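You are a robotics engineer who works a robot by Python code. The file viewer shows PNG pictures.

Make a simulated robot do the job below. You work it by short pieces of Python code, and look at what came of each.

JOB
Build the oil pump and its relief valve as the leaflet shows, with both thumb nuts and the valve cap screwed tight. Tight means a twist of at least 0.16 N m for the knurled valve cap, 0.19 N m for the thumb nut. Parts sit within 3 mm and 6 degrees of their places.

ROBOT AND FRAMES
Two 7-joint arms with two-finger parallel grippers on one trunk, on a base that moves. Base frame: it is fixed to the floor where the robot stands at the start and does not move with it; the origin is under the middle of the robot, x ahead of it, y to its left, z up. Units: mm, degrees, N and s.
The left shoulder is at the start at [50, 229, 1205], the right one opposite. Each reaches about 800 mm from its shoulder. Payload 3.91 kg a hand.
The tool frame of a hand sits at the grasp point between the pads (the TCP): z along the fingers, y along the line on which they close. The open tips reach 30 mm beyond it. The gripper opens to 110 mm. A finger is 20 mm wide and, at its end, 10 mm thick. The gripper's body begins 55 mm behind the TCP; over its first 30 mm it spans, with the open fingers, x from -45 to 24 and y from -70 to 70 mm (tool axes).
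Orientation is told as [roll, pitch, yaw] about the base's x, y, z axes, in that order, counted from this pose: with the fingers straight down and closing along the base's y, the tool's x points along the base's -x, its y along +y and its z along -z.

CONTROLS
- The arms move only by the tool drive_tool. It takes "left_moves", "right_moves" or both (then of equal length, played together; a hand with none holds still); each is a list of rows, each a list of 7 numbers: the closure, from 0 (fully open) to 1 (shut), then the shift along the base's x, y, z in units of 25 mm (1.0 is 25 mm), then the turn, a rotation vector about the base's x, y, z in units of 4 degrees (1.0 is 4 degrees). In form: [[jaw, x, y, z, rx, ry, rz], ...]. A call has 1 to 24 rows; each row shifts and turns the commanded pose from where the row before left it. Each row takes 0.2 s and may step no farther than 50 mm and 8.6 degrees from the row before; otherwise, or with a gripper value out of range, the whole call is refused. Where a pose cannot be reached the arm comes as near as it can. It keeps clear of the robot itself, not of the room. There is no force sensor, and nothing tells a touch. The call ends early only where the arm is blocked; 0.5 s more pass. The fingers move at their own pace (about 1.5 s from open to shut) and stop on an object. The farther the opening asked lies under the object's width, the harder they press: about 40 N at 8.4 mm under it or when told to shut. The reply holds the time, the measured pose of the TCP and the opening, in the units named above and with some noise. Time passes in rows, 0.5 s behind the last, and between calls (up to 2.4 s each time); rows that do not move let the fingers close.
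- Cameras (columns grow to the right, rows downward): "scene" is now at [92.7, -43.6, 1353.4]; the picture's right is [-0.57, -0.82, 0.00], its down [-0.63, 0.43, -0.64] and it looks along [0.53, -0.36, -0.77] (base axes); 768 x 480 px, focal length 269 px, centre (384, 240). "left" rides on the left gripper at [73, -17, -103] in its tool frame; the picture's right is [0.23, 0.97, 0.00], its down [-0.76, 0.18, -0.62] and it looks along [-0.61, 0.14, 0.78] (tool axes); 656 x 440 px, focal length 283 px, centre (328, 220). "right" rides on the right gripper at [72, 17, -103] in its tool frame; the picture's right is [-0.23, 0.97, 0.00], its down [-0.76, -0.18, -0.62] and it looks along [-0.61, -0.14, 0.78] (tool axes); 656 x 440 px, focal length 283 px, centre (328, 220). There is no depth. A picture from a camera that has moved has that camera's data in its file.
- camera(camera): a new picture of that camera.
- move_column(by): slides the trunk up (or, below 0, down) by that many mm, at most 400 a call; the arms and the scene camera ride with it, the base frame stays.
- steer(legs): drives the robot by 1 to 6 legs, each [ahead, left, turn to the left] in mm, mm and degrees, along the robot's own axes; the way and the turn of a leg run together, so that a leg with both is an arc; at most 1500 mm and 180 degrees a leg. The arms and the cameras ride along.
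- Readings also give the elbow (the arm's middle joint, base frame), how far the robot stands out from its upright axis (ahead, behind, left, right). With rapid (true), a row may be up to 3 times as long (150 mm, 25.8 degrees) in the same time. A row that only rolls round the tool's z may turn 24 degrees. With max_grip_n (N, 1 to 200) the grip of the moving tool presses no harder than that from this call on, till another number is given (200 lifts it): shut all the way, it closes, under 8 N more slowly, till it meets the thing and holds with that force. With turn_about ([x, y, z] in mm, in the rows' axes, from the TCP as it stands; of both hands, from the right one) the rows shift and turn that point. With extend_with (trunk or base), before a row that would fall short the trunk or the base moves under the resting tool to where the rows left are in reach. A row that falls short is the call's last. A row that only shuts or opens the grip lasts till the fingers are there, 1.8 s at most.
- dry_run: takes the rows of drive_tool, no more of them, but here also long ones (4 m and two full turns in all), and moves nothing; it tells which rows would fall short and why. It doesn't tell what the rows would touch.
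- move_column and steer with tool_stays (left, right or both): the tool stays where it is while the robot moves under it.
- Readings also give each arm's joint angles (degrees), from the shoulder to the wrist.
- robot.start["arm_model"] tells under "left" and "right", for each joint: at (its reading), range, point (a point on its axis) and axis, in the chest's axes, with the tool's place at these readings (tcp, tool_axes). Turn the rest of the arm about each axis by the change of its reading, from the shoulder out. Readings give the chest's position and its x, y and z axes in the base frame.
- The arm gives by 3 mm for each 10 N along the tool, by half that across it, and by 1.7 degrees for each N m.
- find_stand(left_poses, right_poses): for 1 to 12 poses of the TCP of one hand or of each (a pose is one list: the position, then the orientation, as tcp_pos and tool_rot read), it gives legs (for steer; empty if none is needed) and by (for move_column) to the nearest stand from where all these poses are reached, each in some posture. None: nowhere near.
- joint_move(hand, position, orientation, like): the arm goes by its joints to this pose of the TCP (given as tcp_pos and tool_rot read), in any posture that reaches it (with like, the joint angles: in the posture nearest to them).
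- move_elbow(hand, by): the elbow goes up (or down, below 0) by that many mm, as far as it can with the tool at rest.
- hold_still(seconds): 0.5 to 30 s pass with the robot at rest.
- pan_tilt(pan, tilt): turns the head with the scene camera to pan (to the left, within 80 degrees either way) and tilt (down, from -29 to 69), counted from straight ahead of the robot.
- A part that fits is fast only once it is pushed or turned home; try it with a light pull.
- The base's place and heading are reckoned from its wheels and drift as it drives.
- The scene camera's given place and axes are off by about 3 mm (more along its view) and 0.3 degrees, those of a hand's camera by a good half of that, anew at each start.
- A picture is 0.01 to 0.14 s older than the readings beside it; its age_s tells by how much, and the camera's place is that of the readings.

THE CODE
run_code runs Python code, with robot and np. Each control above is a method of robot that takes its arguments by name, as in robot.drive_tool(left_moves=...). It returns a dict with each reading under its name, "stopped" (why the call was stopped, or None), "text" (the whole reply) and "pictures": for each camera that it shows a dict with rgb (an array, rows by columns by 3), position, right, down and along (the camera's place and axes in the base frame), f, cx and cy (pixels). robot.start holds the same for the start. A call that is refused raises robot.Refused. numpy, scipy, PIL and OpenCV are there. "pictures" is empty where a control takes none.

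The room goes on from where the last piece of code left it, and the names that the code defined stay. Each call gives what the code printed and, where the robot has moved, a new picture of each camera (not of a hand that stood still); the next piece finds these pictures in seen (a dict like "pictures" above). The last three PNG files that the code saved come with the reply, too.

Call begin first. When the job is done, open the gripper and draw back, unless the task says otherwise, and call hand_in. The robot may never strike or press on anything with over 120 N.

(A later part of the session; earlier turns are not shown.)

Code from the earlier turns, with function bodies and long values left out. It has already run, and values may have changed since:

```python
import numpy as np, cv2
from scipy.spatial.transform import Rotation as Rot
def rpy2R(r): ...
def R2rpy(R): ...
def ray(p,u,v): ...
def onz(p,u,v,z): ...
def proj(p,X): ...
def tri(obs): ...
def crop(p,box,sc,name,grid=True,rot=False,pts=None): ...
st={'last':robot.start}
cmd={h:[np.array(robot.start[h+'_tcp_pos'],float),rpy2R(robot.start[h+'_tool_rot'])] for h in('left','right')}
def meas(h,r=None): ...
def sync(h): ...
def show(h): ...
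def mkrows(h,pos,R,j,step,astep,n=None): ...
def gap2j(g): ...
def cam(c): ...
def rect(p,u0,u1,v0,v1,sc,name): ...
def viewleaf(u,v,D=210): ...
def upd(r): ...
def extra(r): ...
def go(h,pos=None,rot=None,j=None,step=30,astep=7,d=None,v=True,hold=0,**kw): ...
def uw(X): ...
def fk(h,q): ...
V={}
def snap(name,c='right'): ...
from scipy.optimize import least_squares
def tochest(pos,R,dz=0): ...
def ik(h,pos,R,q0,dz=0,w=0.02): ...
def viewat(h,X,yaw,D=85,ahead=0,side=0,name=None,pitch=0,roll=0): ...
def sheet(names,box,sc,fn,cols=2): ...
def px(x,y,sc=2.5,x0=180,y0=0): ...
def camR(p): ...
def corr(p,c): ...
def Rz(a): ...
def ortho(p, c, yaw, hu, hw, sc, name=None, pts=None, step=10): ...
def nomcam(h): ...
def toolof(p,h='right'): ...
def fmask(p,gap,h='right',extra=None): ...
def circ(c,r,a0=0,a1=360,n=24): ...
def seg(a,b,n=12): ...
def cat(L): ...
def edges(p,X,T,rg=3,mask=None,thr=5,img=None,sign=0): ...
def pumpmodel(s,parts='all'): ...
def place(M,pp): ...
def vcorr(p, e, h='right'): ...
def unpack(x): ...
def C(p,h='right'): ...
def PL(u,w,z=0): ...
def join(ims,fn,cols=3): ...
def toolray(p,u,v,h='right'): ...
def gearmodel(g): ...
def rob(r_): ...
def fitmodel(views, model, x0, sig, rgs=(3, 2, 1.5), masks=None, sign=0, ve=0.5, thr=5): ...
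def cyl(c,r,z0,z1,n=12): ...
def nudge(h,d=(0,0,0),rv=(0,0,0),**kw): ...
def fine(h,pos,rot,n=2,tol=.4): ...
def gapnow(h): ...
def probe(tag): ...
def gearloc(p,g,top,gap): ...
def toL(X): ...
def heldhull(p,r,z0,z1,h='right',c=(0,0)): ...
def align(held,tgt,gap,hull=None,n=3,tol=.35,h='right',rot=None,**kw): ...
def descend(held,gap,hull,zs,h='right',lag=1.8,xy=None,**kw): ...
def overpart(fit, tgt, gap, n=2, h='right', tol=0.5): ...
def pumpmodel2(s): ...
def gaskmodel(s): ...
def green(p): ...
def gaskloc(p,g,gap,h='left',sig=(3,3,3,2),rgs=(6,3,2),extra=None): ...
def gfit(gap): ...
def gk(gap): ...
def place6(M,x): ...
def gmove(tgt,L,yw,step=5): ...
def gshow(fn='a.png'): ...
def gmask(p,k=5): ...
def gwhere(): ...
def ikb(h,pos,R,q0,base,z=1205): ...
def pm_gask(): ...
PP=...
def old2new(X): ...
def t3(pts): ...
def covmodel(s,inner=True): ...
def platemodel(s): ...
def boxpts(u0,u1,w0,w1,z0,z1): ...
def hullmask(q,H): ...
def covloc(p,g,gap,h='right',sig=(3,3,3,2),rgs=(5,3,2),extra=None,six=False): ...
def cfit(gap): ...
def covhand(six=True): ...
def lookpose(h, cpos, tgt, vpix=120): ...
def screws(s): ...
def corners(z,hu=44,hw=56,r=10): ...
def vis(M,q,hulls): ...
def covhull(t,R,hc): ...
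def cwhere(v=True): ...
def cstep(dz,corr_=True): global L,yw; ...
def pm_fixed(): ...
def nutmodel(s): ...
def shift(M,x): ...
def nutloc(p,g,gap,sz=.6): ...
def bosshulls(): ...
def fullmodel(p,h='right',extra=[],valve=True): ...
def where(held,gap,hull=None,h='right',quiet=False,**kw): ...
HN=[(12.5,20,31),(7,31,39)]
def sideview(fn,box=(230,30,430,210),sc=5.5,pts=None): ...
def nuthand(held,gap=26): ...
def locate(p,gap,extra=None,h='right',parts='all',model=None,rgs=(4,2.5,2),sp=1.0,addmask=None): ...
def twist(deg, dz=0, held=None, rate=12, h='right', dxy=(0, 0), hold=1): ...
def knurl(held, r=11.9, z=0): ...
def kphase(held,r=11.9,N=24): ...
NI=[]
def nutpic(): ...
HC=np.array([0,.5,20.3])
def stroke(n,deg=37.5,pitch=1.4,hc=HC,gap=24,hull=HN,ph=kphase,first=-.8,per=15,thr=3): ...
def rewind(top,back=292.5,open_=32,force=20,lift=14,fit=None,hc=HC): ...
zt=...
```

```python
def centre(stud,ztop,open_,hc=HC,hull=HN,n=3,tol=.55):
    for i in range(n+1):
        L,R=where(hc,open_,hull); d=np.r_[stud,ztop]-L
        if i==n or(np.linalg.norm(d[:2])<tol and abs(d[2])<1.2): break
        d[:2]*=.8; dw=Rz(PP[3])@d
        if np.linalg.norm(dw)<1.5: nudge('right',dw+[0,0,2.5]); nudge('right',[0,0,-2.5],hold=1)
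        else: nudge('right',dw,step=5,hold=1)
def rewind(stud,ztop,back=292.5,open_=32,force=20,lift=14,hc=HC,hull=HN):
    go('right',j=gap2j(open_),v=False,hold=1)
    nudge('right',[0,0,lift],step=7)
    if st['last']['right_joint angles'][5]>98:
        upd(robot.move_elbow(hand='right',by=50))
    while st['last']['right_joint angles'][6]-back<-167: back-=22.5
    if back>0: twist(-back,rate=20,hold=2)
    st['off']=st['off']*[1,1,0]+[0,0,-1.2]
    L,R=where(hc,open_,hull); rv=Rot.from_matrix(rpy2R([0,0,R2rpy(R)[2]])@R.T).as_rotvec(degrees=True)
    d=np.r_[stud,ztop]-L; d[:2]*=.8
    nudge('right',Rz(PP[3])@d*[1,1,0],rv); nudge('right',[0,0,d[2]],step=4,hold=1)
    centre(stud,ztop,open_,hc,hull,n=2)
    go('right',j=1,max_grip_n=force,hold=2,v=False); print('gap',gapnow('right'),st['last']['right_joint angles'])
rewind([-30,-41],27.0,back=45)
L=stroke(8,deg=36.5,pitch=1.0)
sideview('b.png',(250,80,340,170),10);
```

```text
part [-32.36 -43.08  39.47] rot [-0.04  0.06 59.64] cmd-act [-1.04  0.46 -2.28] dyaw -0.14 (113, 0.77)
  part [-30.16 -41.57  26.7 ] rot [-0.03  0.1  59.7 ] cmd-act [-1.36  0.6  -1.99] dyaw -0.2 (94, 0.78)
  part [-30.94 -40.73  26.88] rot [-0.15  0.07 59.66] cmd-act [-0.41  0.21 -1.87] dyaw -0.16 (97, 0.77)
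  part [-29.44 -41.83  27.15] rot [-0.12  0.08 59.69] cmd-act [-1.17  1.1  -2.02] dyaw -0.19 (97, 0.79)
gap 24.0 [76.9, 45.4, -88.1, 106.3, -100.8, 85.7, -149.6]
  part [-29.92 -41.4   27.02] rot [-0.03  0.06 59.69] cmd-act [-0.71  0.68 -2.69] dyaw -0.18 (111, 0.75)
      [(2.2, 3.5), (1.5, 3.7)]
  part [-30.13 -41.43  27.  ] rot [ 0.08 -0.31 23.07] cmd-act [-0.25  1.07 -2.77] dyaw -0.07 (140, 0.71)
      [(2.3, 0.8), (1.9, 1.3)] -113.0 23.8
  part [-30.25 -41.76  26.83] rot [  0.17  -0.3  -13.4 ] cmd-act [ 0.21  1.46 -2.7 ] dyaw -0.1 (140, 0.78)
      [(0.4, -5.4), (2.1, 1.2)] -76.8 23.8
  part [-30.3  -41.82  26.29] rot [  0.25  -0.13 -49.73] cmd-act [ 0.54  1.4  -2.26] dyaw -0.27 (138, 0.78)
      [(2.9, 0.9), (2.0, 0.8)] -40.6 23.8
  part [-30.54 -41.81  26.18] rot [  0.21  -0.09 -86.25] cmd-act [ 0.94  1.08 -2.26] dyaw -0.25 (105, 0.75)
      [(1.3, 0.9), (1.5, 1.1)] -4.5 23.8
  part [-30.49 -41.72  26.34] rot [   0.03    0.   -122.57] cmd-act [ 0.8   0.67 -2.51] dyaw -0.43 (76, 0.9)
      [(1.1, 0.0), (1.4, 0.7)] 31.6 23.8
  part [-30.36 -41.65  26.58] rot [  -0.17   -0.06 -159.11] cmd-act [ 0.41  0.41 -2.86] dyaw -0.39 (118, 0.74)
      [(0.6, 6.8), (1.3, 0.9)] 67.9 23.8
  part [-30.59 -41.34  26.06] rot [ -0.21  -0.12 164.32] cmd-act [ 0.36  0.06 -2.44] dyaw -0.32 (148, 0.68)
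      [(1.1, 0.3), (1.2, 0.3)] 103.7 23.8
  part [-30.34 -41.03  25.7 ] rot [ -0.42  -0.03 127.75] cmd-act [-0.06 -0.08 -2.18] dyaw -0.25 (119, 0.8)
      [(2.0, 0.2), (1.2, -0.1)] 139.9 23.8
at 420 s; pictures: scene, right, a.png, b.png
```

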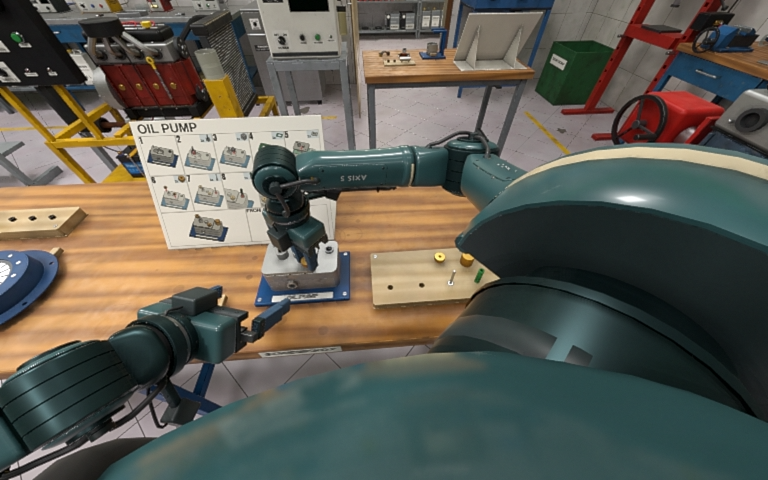

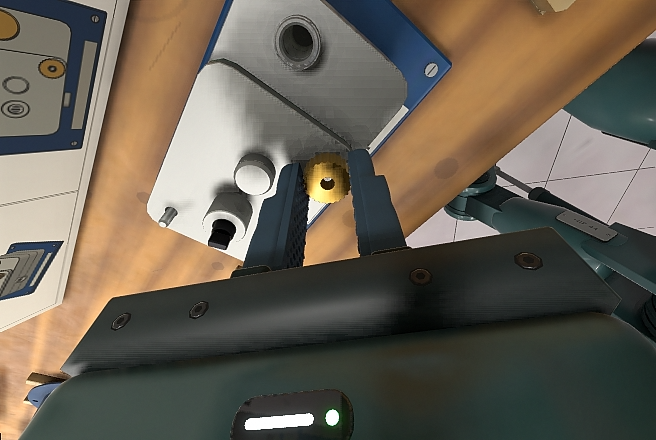

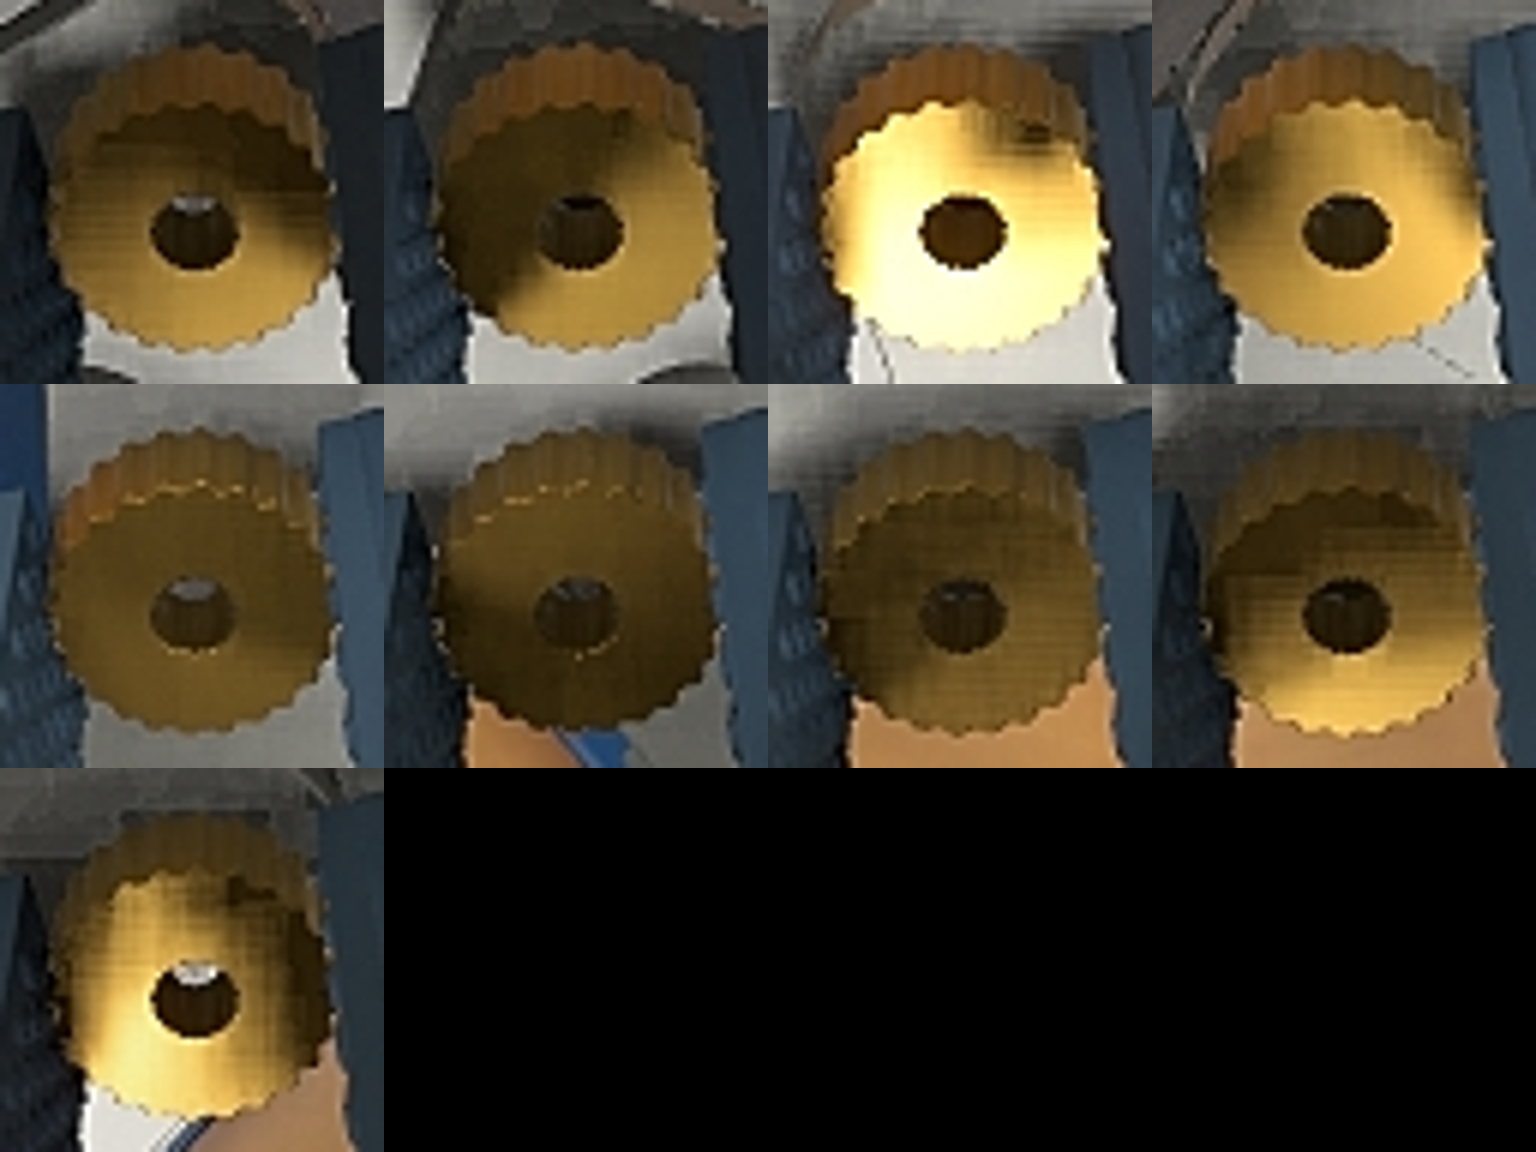

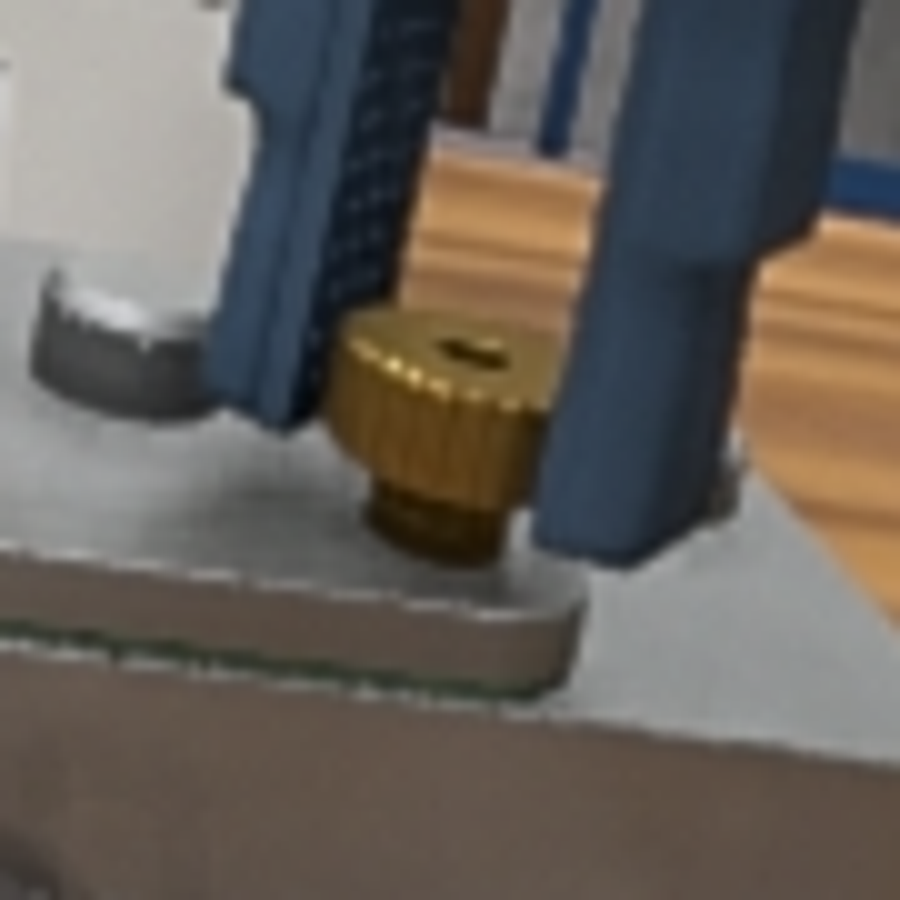

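```python
rewind([-30,-41],26.2)
L=stroke(8,deg=36.5,pitch=1.0)
sideview('b.png',(250,80,340,170),10);
```

```text
part [-30.14 -42.03  40.72] rot [ 0.   -0.18 60.34] cmd-act [-0.48  1.39 -3.19] dyaw -0.34 (112, 0.77)
  part [-28.59 -41.99  26.66] rot [ 0.06 -0.17 60.11] cmd-act [-1.94  2.18 -3.65] dyaw -0.11 (96, 0.77)
  part [-30.15 -39.65  25.79] rot [ 0.05 -0.15 60.12] cmd-act [-1.5   0.63 -3.25] dyaw -0.12 (99, 0.8)
  part [-30.14 -40.85  25.83] rot [ 0.02 -0.19 60.1 ] cmd-act [-1.38  0.76 -2.87] dyaw -0.09 (97, 0.78)
gap 23.8 [76.1, 45.4, -87.7, 106.3, -101.5, 85.5, -150.0]
  part [-29.86 -41.15  25.45] rot [-0.06 -0.29 60.06] cmd-act [-1.62  1.08 -3.29] dyaw -0.06 (112, 0.74)
      [(2.2, 7.5), (1.6, 7.2)]
  part [-29.91 -41.27  25.18] rot [-0.09 -0.05 23.63] cmd-act [-1.4   1.35 -3.13] dyaw -0.13 (139, 0.69)
      [(1.7, -6.8), (2.1, -7.3)] -114.0 23.8
  part [-29.94 -41.71  25.14] rot [  0.    -0.28 -13.02] cmd-act [-1.    1.89 -3.18] dyaw 0.02 (140, 0.78)
      [(0.5, -5.4), (2.1, -7.2)] -77.4 23.8
  part [-30.49 -41.77  24.67] rot [  0.35  -0.18 -49.51] cmd-act [-0.14  1.9  -2.81] dyaw 0.01 (143, 0.73)
      [(1.0, -4.9), (1.6, -5.8)] -41.1 23.6
  part [-30.67 -41.63  24.44] rot [  0.39  -0.18 -85.93] cmd-act [ 0.24  1.43 -2.69] dyaw -0.07 (104, 0.77)
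      [(0.6, -4.9), (0.9, -5.3)] -5.0 23.6
  part [-30.46 -41.59  24.52] rot [   0.4    -0.04 -122.2 ] cmd-act [-0.01  1.03 -2.87] dyaw -0.3 (83, 0.91)
      [(0.7, -4.9), (1.0, -5.2)] 31.3 23.6
  part [-30.25 -41.56  25.  ] rot [  -0.11    0.34 -158.64] cmd-act [-0.46  0.93 -3.45] dyaw -0.36 (117, 0.79)
      [(0.1, 1.9), (1.2, -5.2)] 67.2 23.6
  part [-30.51 -41.29  24.53] rot [ -0.18   0.24 164.65] cmd-act [-0.49  0.54 -3.09] dyaw -0.15 (145, 0.71)
      [(0.5, -4.1), (0.9, -5.2)] 103.1 23.6
  part [-30.75 -40.45  24.09] rot [ -0.13   0.47 128.38] cmd-act [-0.47 -0.32 -2.75] dyaw -0.38 (119, 0.76)
      [(1.8, 7.0), (1.1, 6.7)] 139.0 23.7
SLIP
at 445 s; pictures: scene, a.png, b.png
```

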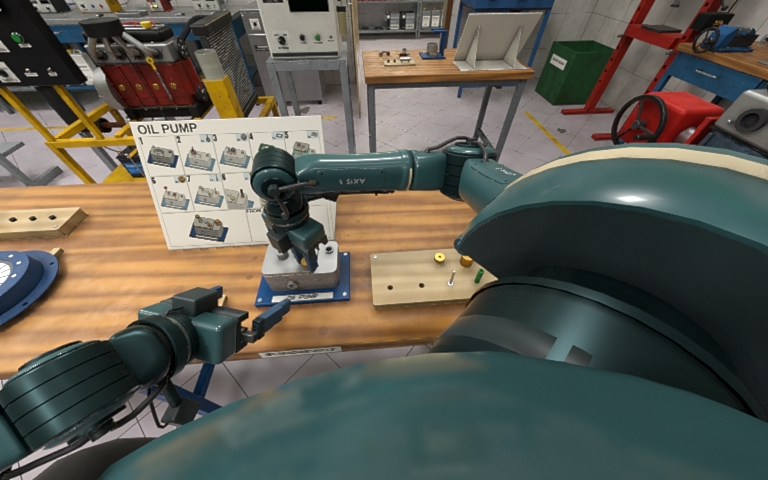

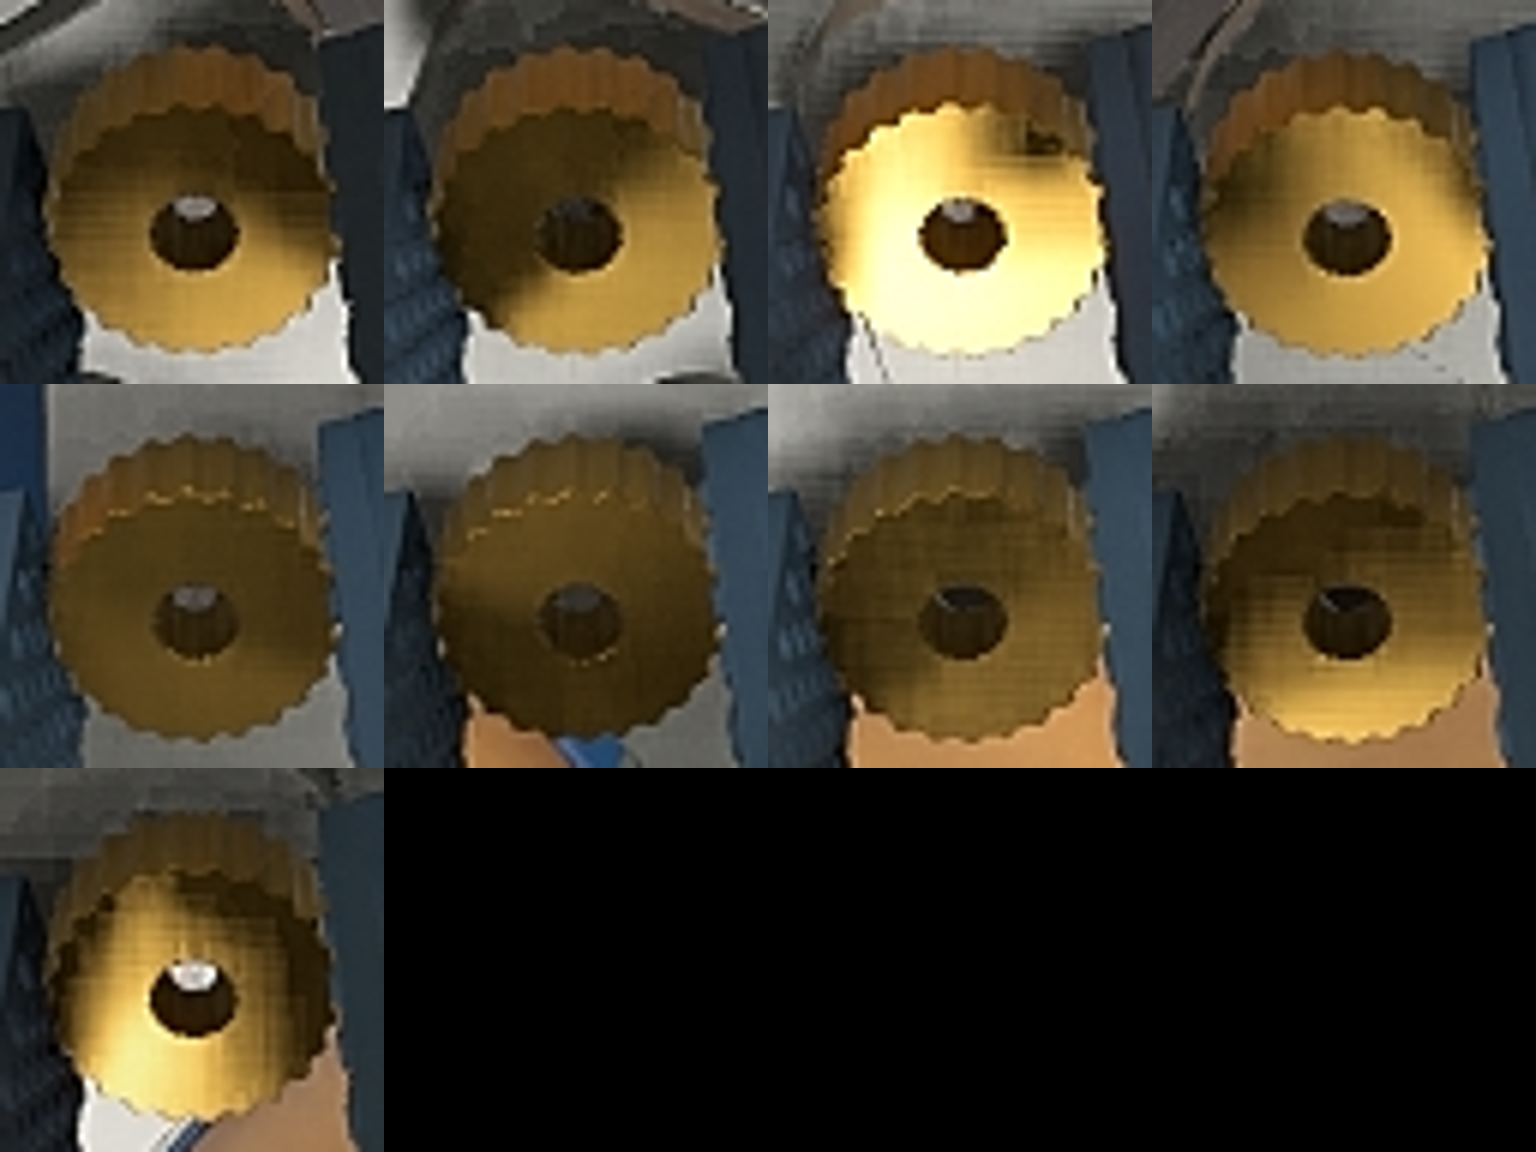

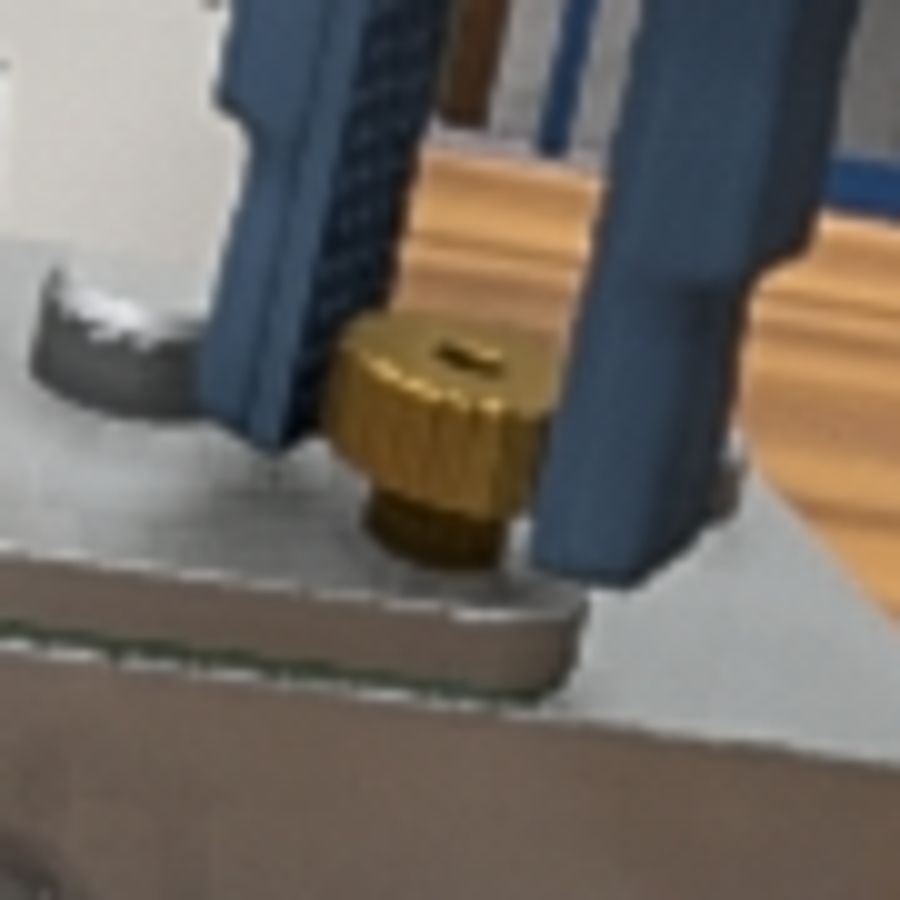

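```python
def creep(n,deg=5,hc=HC,gap=24,hull=HN,ph=kphase):
    NI.clear()
    for i in range(n):
        if st['last']['right_joint angles'][6]+deg>168: print('wrist end'); break
        twist(deg,0,rate=2.5,hold=3); L,R=where(hc,gap,hull,quiet=True); y=R2rpy(R)[2]; p1=ph(hc)
        print('yaw %.2f lag %.2f raw lag %.2f'%(y,(y-R2rpy(cmd['right'][1])[2]+180)%360-180,(R2rpy(toolof(V['cur'])[1])[2]-R2rpy(cmd['right'][1])[2]+180)%360-180),p1,'gap',gapnow('right'),'z %.1f'%L[2],st['last']['right_joint angles'][6]); nutpic()
    join(NI,'a.png',4)
creep(5)
```

```text
yaw 123.45 lag 0.45 raw lag 0.39 [(3.2, 2.9), (1.0, 1.9)] gap 23.9 z 24.5 143.8
yaw 118.68 lag 0.68 raw lag 0.66 [(3.0, -1.8), (1.0, -2.0)] gap 24.1 z 24.9 148.4
yaw 113.48 lag 0.48 raw lag 0.39 [(3.7, -7.2), (1.0, -7.1)] gap 23.8 z 25.2 153.4
yaw 108.46 lag 0.46 raw lag 0.40 [(3.2, 2.6), (0.9, 3.2)] gap 23.8 z 25.6 158.3
yaw 103.51 lag 0.51 raw lag 0.45 [(3.0, -2.3), (0.9, -1.1)] gap 23.7 z 25.9 163.2
at 451 s; pictures: scene, right, a.png
```

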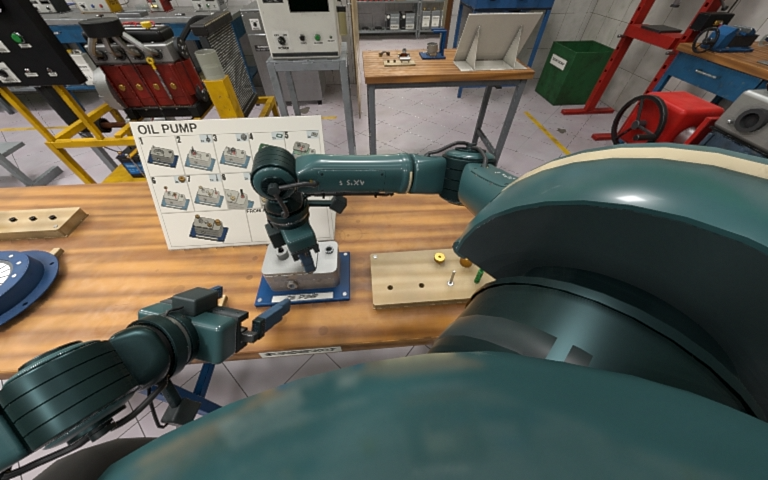

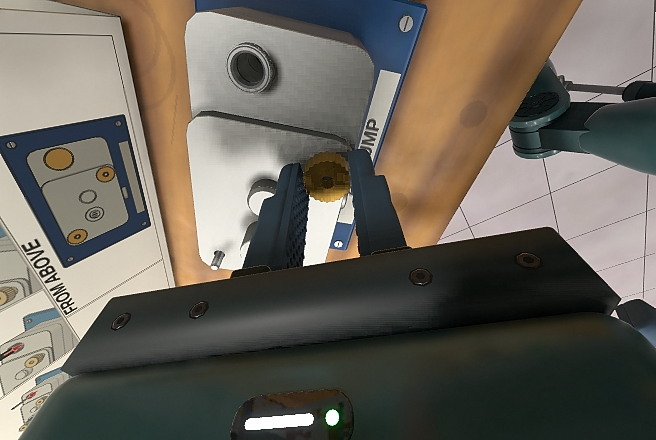

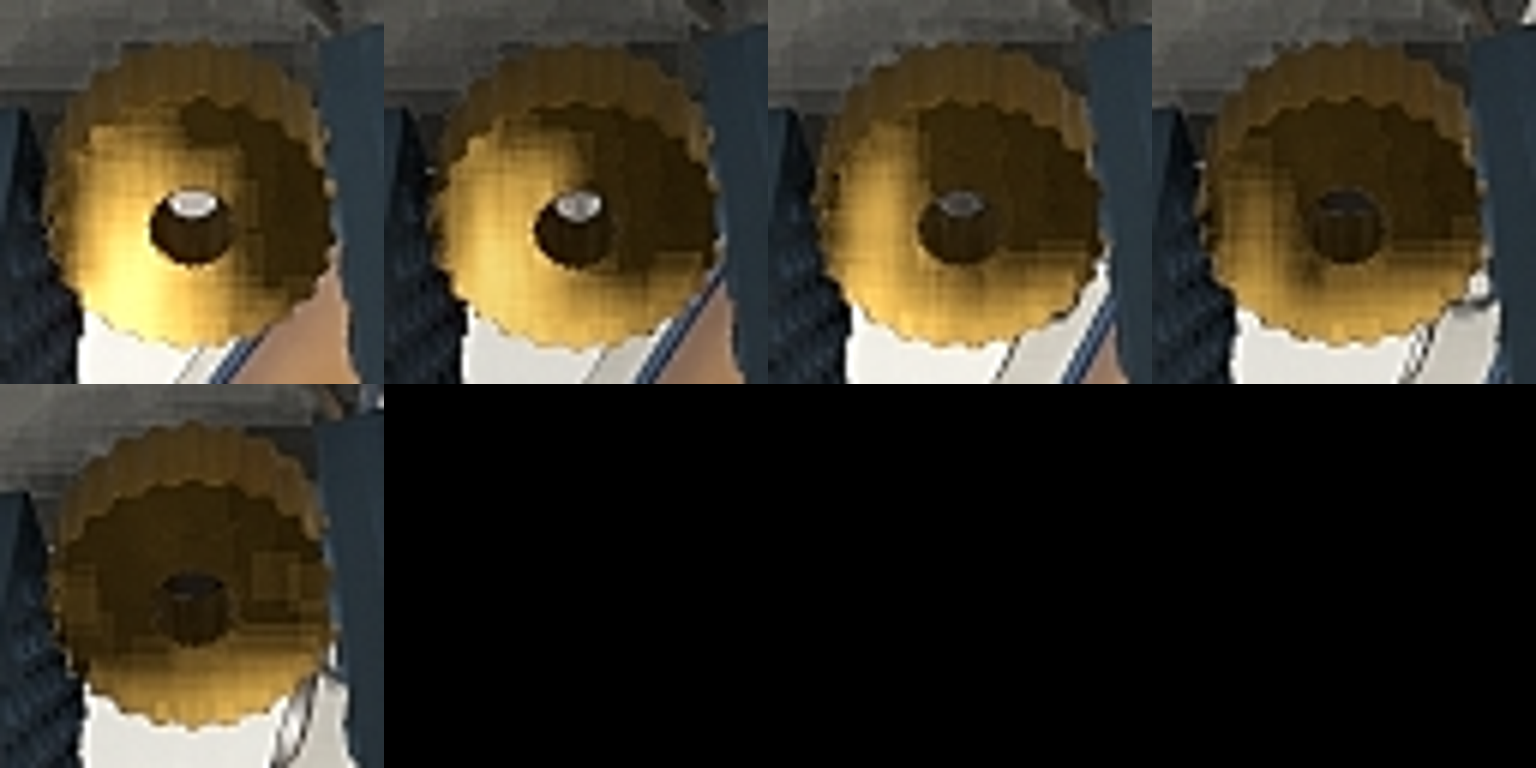

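```python
def relyaw(p0,p1,zl=8.4):
    # tool yaw change between two pictures, from tracked features (small motion, any depth)
    g0=cv2.cvtColor(p0['rgb'],cv2.COLOR_RGB2GRAY); g1=cv2.cvtColor(p1['rgb'],cv2.COLOR_RGB2GRAY)
    m=((fmask(p0,50)|fmask(p0,24)|fmask(p0,36))==0).astype(np.uint8); m[120:260,270:390]=0
    a=cv2.goodFeaturesToTrack(g0,400,.01,5,mask=m); b,ok,_=cv2.calcOpticalFlowPyrLK(g0,g1,a,None,winSize=(11,11),maxLevel=2)
    a=a[ok[:,0]==1,0]; b=b[ok[:,0]==1,0]; cp=C(p0); t,R=toolof(p0)
    X=[]
    for u,v in a:
        P_=onz(cp,u,v,PP[2]+4); l=toL(P_)
        if not(-46<l[0]<46 and -100<l[1]<58):
            P_=onz(cp,u,v,PP[2]-60)
            if toL(P_)[0]<-175 or toL(P_)[0]>110: P_=None
        X.append(P_)
    k=[i for i,x in enumerate(X) if x is not None]; X=np.array([X[i] for i in k]); b=b[k]
    s=least_squares(lambda e:np.r_[rob((proj(C(vcorr(p0,e)),X)-b).ravel()/.2),e/[2,2,2,.5,.5,3]],np.zeros(6)); return s.x,len(k)
def springback(open_=32):
    p0=snap('s0'); y0=st['last']['right_joint angles'][6]
    go('right',j=gap2j(open_),v=False,hold=3); p1=snap('s1'); e,n=relyaw(p0,p1)
    print('spring-back',e,n,'raw',round(R2rpy(toolof(p1)[1])[2]-R2rpy(toolof(p0)[1])[2],2),'q7',y0,st['last']['right_joint angles'][6],'=> %.2f N m'%(-e[5]/1.7))
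springback()
```

```text
spring-back [ 0.04  0.13  0.24 -0.04 -0.01 -0.09] 68 raw -0.05 q7 163.2 163.2 => 0.05 N m
at 453 s; pictures: scene, right
```

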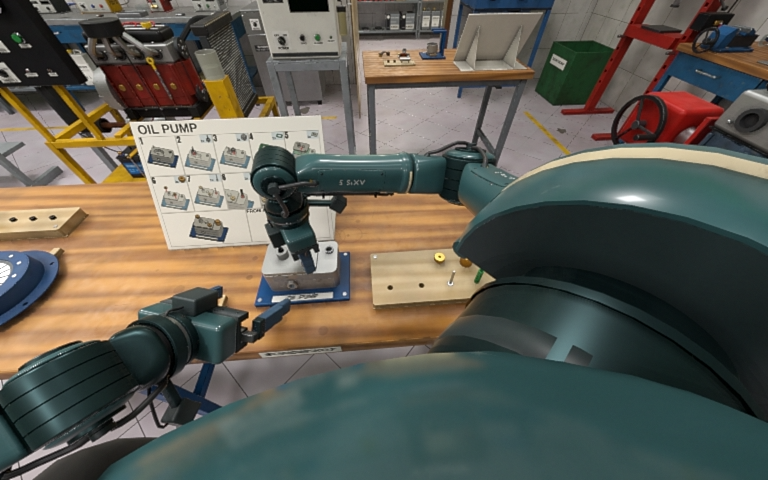

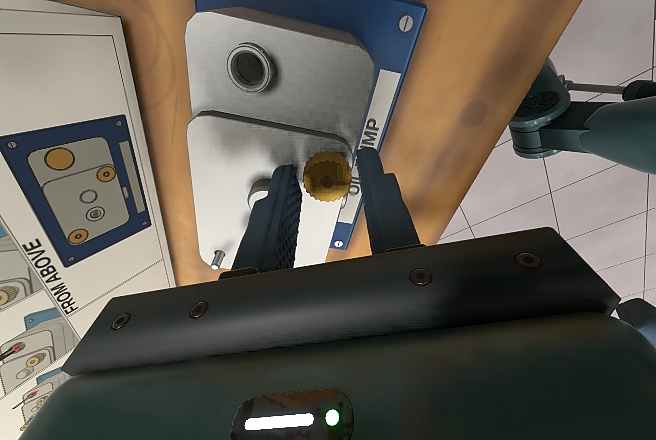

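```python
def absph(hc=HC,ph=kphase,per=15):
    y=R2rpy(toolof(st['q'])[1])[2]; p=ph(hc); return round((y-p[1][1])%per,1),round((y-p[0][1])%per,1)
def creep(n,deg=5,hc=HC,gap=24,hull=HN,ph=kphase,hold=1,per=15):
    NI.clear()
    for i in range(n):
        if st['last']['right_joint angles'][6]+deg>168: print('wrist end'); break
        if deg: twist(deg,0,rate=2.5,hold=hold)
        L,R=where(hc,gap,hull,quiet=True); y=R2rpy(R)[2]; p1=ph(hc)
        print('yaw %.2f lag %.2f raw lag %.2f'%(y,(y-R2rpy(cmd['right'][1])[2]+180)%360-180,(R2rpy(toolof(V['cur'])[1])[2]-R2rpy(cmd['right'][1])[2]+180)%360-180),p1,'abs',absph(hc,ph,per),'gap',gapnow('right'),'z %.1f'%L[2],st['last']['right_joint angles'][6]); nutpic()
    join(NI,'a.png',5)
go('right',j=gap2j(32),v=False); nudge('right',[0,0,14],step=7); twist(-270,rate=20,hold=2); st['off']=st['off']*[1,1,0]+[0,0,-2]
L,R=where(HC,32,HN); nudge('right',Rz(PP[3])@(np.r_[-30,-41,25.6]-L),step=4,hold=1); centre([-30,-41],25.6,32,n=2)
print('free:'); creep(3,deg=3,gap=32)
go('right',j=1,max_grip_n=40,hold=2,v=False); print('gripped:'); creep(1,0); creep(10,deg=3,hold=0)
```

```text
part [-31.53 -41.17  39.48] rot [ 0.07 -0.18 13.42] cmd-act [ 0.31  1.36 -4.13] dyaw -0.42 (153, 0.71)
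  part [-29.5  -41.38  26.19] rot [ 0.04 -0.17 13.12] cmd-act [-0.19  1.73 -4.72] dyaw -0.12 (127, 0.72)
  part [-30.16 -40.17  24.73] rot [ 0.01 -0.11 13.14] cmd-act [ 0.06  0.81 -3.85] dyaw -0.13 (131, 0.69)
  part [-29.9  -40.91  26.77] rot [ 0.09 -0.16 13.14] cmd-act [-0.07  0.92 -5.02] dyaw -0.13 (130, 0.69)
free:
yaw 10.57 lag 0.57 raw lag 0.54 [(2.6, -6.4), (2.1, -3.3)] abs (np.float64(13.9), np.float64(2.0)) gap 31.7 z 25.5 -101.2
yaw 7.44 lag 0.44 raw lag 0.18 [(3.3, 7.1), (1.8, -7.0)] abs (np.float64(14.4), np.float64(0.3)) gap 31.7 z 25.7 -97.9
yaw 4.63 lag 0.63 raw lag 0.50 [(3.2, 3.7), (1.9, 5.3)] abs (np.float64(14.3), np.float64(0.9)) gap 31.7 z 25.8 -95.2
gripped:
yaw 4.51 lag 0.51 raw lag 0.51 [(3.2, 3.9), (1.9, 4.8)] abs (np.float64(14.7), np.float64(0.6)) gap 23.6 z 25.8 -95.2
yaw 1.99 lag 0.99 raw lag 0.79 [(2.9, 4.1), (1.9, 4.8)] abs (np.float64(12.2), np.float64(12.9)) gap 23.6 z 25.9 -92.6
yaw -0.85 lag 1.15 raw lag 0.85 [(2.5, 4.2), (1.7, 4.5)] abs (np.float64(9.7), np.float64(10.0)) gap 23.6 z 25.9 -89.8
yaw -3.71 lag 1.29 raw lag 0.92 [(1.7, 4.5), (1.9, 4.7)] abs (np.float64(6.6), np.float64(6.8)) gap 23.6 z 25.9 -86.7
yaw -6.83 lag 1.17 raw lag 0.73 [(1.0, 5.5), (1.7, 4.6)] abs (np.float64(3.6), np.float64(2.7)) gap 23.6 z 25.9 -83.7
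yaw -9.92 lag 1.08 raw lag 0.85 [(0.7, 6.6), (1.8, 4.5)] abs (np.float64(0.6), np.float64(13.5)) gap 23.6 z 25.9 -80.7
yaw -12.81 lag 1.19 raw lag 1.02 [(0.5, 7.4), (1.8, 4.4)] abs (np.float64(12.8), np.float64(9.8)) gap 23.6 z 25.9 -77.9
yaw -15.68 lag 1.32 raw lag 0.88 [(0.6, -5.4), (2.0, 4.7)] abs (np.float64(9.6), np.float64(4.7)) gap 23.6 z 25.9 -74.9
yaw -18.56 lag 1.44 raw lag 0.91 [(0.7, -5.1), (1.9, 4.5)] abs (np.float64(6.9), np.float64(1.5)) gap 23.6 z 25.8 -72.0
yaw -21.62 lag 1.38 raw lag 0.92 [(0.7, -5.0), (1.7, 4.4)] abs (np.float64(4.0), np.float64(13.4)) gap 23.6 z 25.8 -69.0
yaw -25.04 lag 0.96 raw lag 0.77 [(0.4, -5.9), (1.7, 4.3)] abs (np.float64(0.7), np.float64(10.9)) gap 23.6 z 25.7 -65.7
at 470 s; pictures: scene, right, a.png
```

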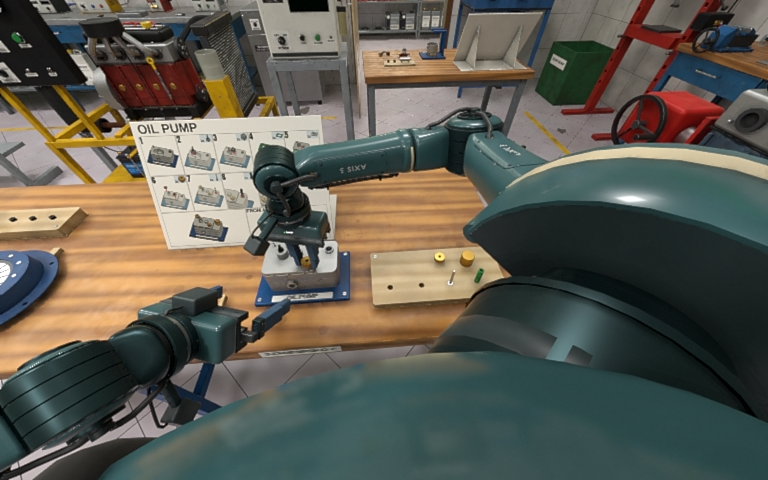

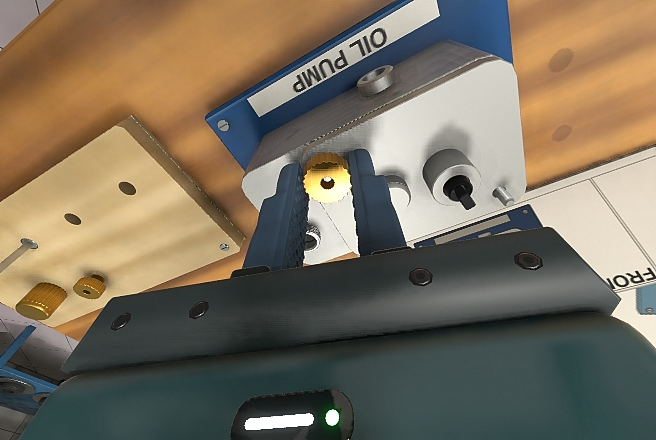

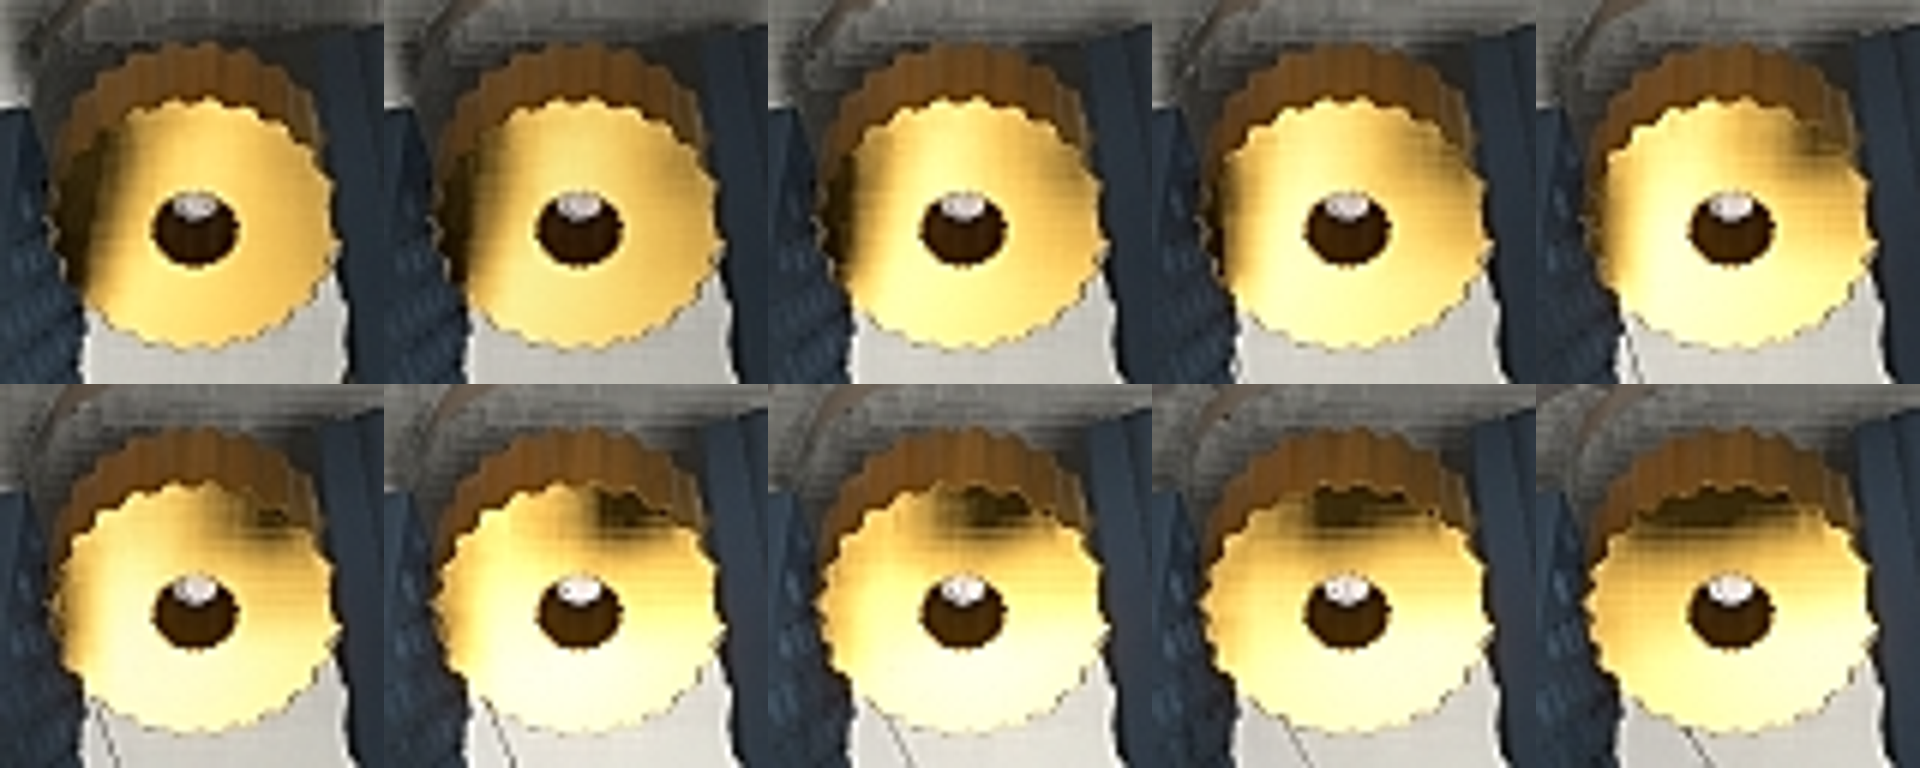

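```python
creep(1,0); creep(10,deg=4,hold=2)
```

```text
yaw -25.04 lag 0.96 raw lag 0.77 [(0.5, -5.9), (1.8, 4.3)] abs (np.float64(0.7), np.float64(10.9)) gap 23.6 z 25.7 -65.7
yaw -29.02 lag 0.98 raw lag 0.76 [(0.3, 6.5), (1.8, 4.3)] abs (np.float64(11.7), np.float64(9.5)) gap 23.6 z 25.3 -61.7
yaw -33.01 lag 0.99 raw lag 0.76 [(1.0, 4.6), (1.7, 4.3)] abs (np.float64(7.7), np.float64(7.4)) gap 23.6 z 25.6 -57.9
yaw -37.07 lag 0.93 raw lag 0.58 [(1.9, 4.0), (1.7, 4.0)] abs (np.float64(3.9), np.float64(3.9)) gap 23.6 z 25.3 -53.8
yaw -41.07 lag 0.93 raw lag 0.69 [(2.9, 3.7), (1.8, 4.0)] abs (np.float64(14.9), np.float64(0.2)) gap 23.7 z 25.4 -49.8
yaw -45.19 lag 0.81 raw lag 0.60 [(3.2, 3.7), (1.5, 4.1)] abs (np.float64(10.7), np.float64(11.1)) gap 23.7 z 25.4 -45.7
yaw -49.03 lag 0.96 raw lag 0.71 [(3.0, 3.7), (1.6, 4.0)] abs (np.float64(7.0), np.float64(7.3)) gap 23.7 z 25.4 -41.9
yaw -53.10 lag 0.90 raw lag 0.66 [(2.7, 3.4), (1.6, 3.8)] abs (np.float64(3.1), np.float64(3.5)) gap 23.7 z 25.4 -37.8
yaw -57.11 lag 0.89 raw lag 0.73 [(2.6, 0.8), (1.0, 1.2)] abs (np.float64(1.7), np.float64(2.1)) gap 23.7 z 25.3 -34.0
yaw -61.06 lag 0.94 raw lag 0.80 [(2.3, -2.3), (1.4, -2.2)] abs (np.float64(1.1), np.float64(1.2)) gap 23.5 z 25.1 -30.1
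yaw -65.20 lag 0.80 raw lag 0.63 [(1.5, -5.8), (0.5, -6.0)] abs (np.float64(0.8), np.float64(0.6)) gap 23.6 z 25.2 -26.1
at 479 s; pictures: scene, right, a.png
```

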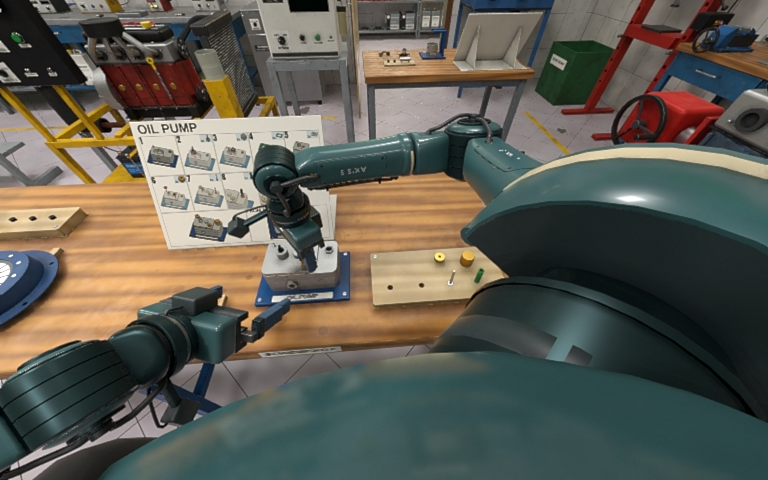

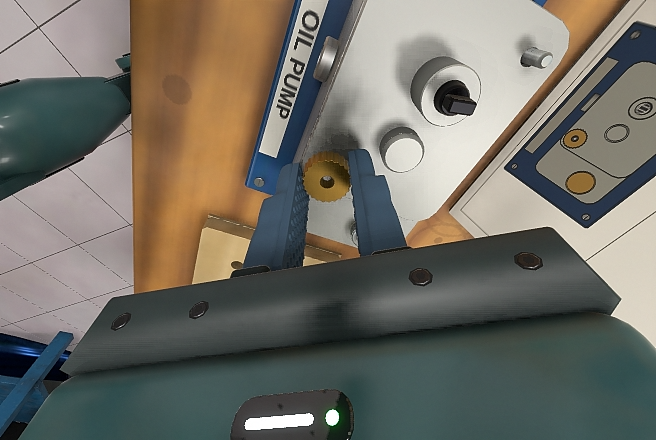

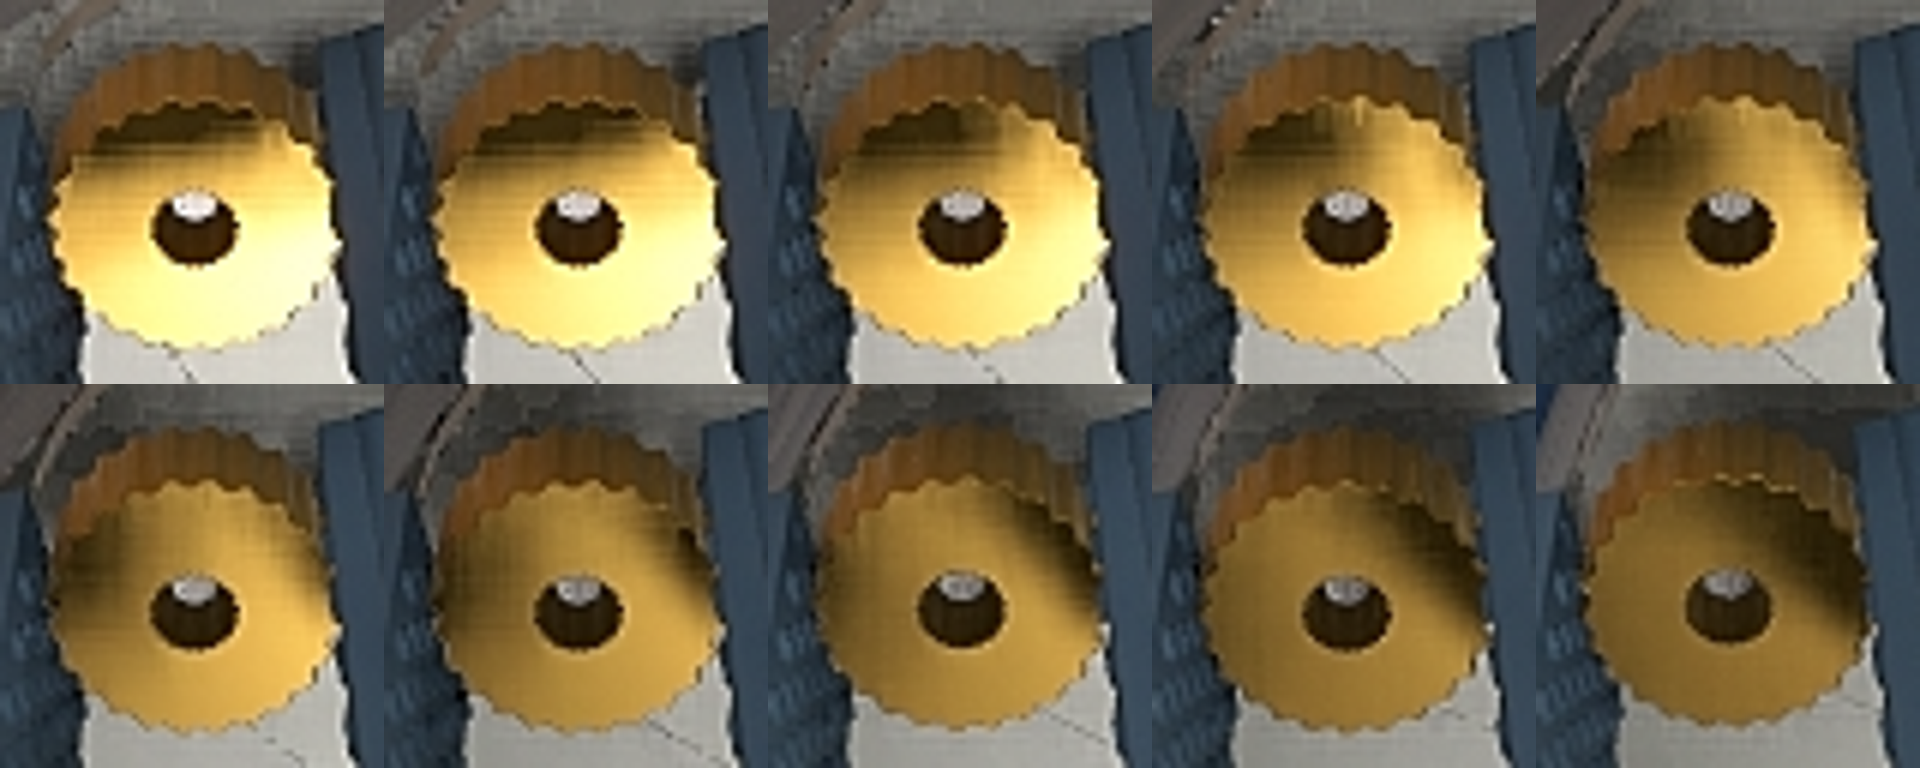

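```python
springback()
go('right',j=1,max_grip_n=10,hold=3,v=False); print('gap',gapnow('right'))
L,R=where(HC,24,HN); z0=cmd['right'][0][2]; a0=L[2]
for i in range(9):
    nudge('right',[0,0,1.2],hold=1); L,R=where(HC,24,HN,quiet=True)
    print('cmd +%.1f  hand +%.2f  lag %.2f -> %.1f N'%(cmd['right'][0][2]-z0,L[2]-a0,cmd['right'][0][2]-z0-L[2]+a0,(cmd['right'][0][2]-z0-L[2]+a0)/.3),gapnow('right'))
    if L[2]-a0>2.2: break
p0=snap('s0'); go('right',j=gap2j(32),v=False,hold=2); L2,R=where(HC,32,HN); print('jump on release',L2[2]-L[2])
```

```text
spring-back [ 0.88  1.01 -0.08  0.03  0.27 -0.35] 166 raw -0.41 q7 -26.1 -25.5 => 0.20 N m
gap 24.6
  part [-30.52 -41.43  25.19] rot [ -0.2   -0.02 -65.66] cmd-act [ 1.07  1.17 -3.44] dyaw -0.34 (119, 0.72)
cmd +1.2  hand +0.01  lag 1.19 -> 4.0 N 24.6
cmd +2.4  hand +0.02  lag 2.38 -> 7.9 N 24.6
cmd +3.6  hand +0.74  lag 2.86 -> 9.5 N 24.5
cmd +4.8  hand +2.88  lag 1.92 -> 6.4 N 24.5
  part [-29.73 -41.64  30.56] rot [  0.2    0.28 -65.8 ] cmd-act [ 0.34  1.55 -4.01] dyaw -0.2 (121, 0.73)
jump on release 2.496653953277928
at 485 s; pictures: scene, right
```

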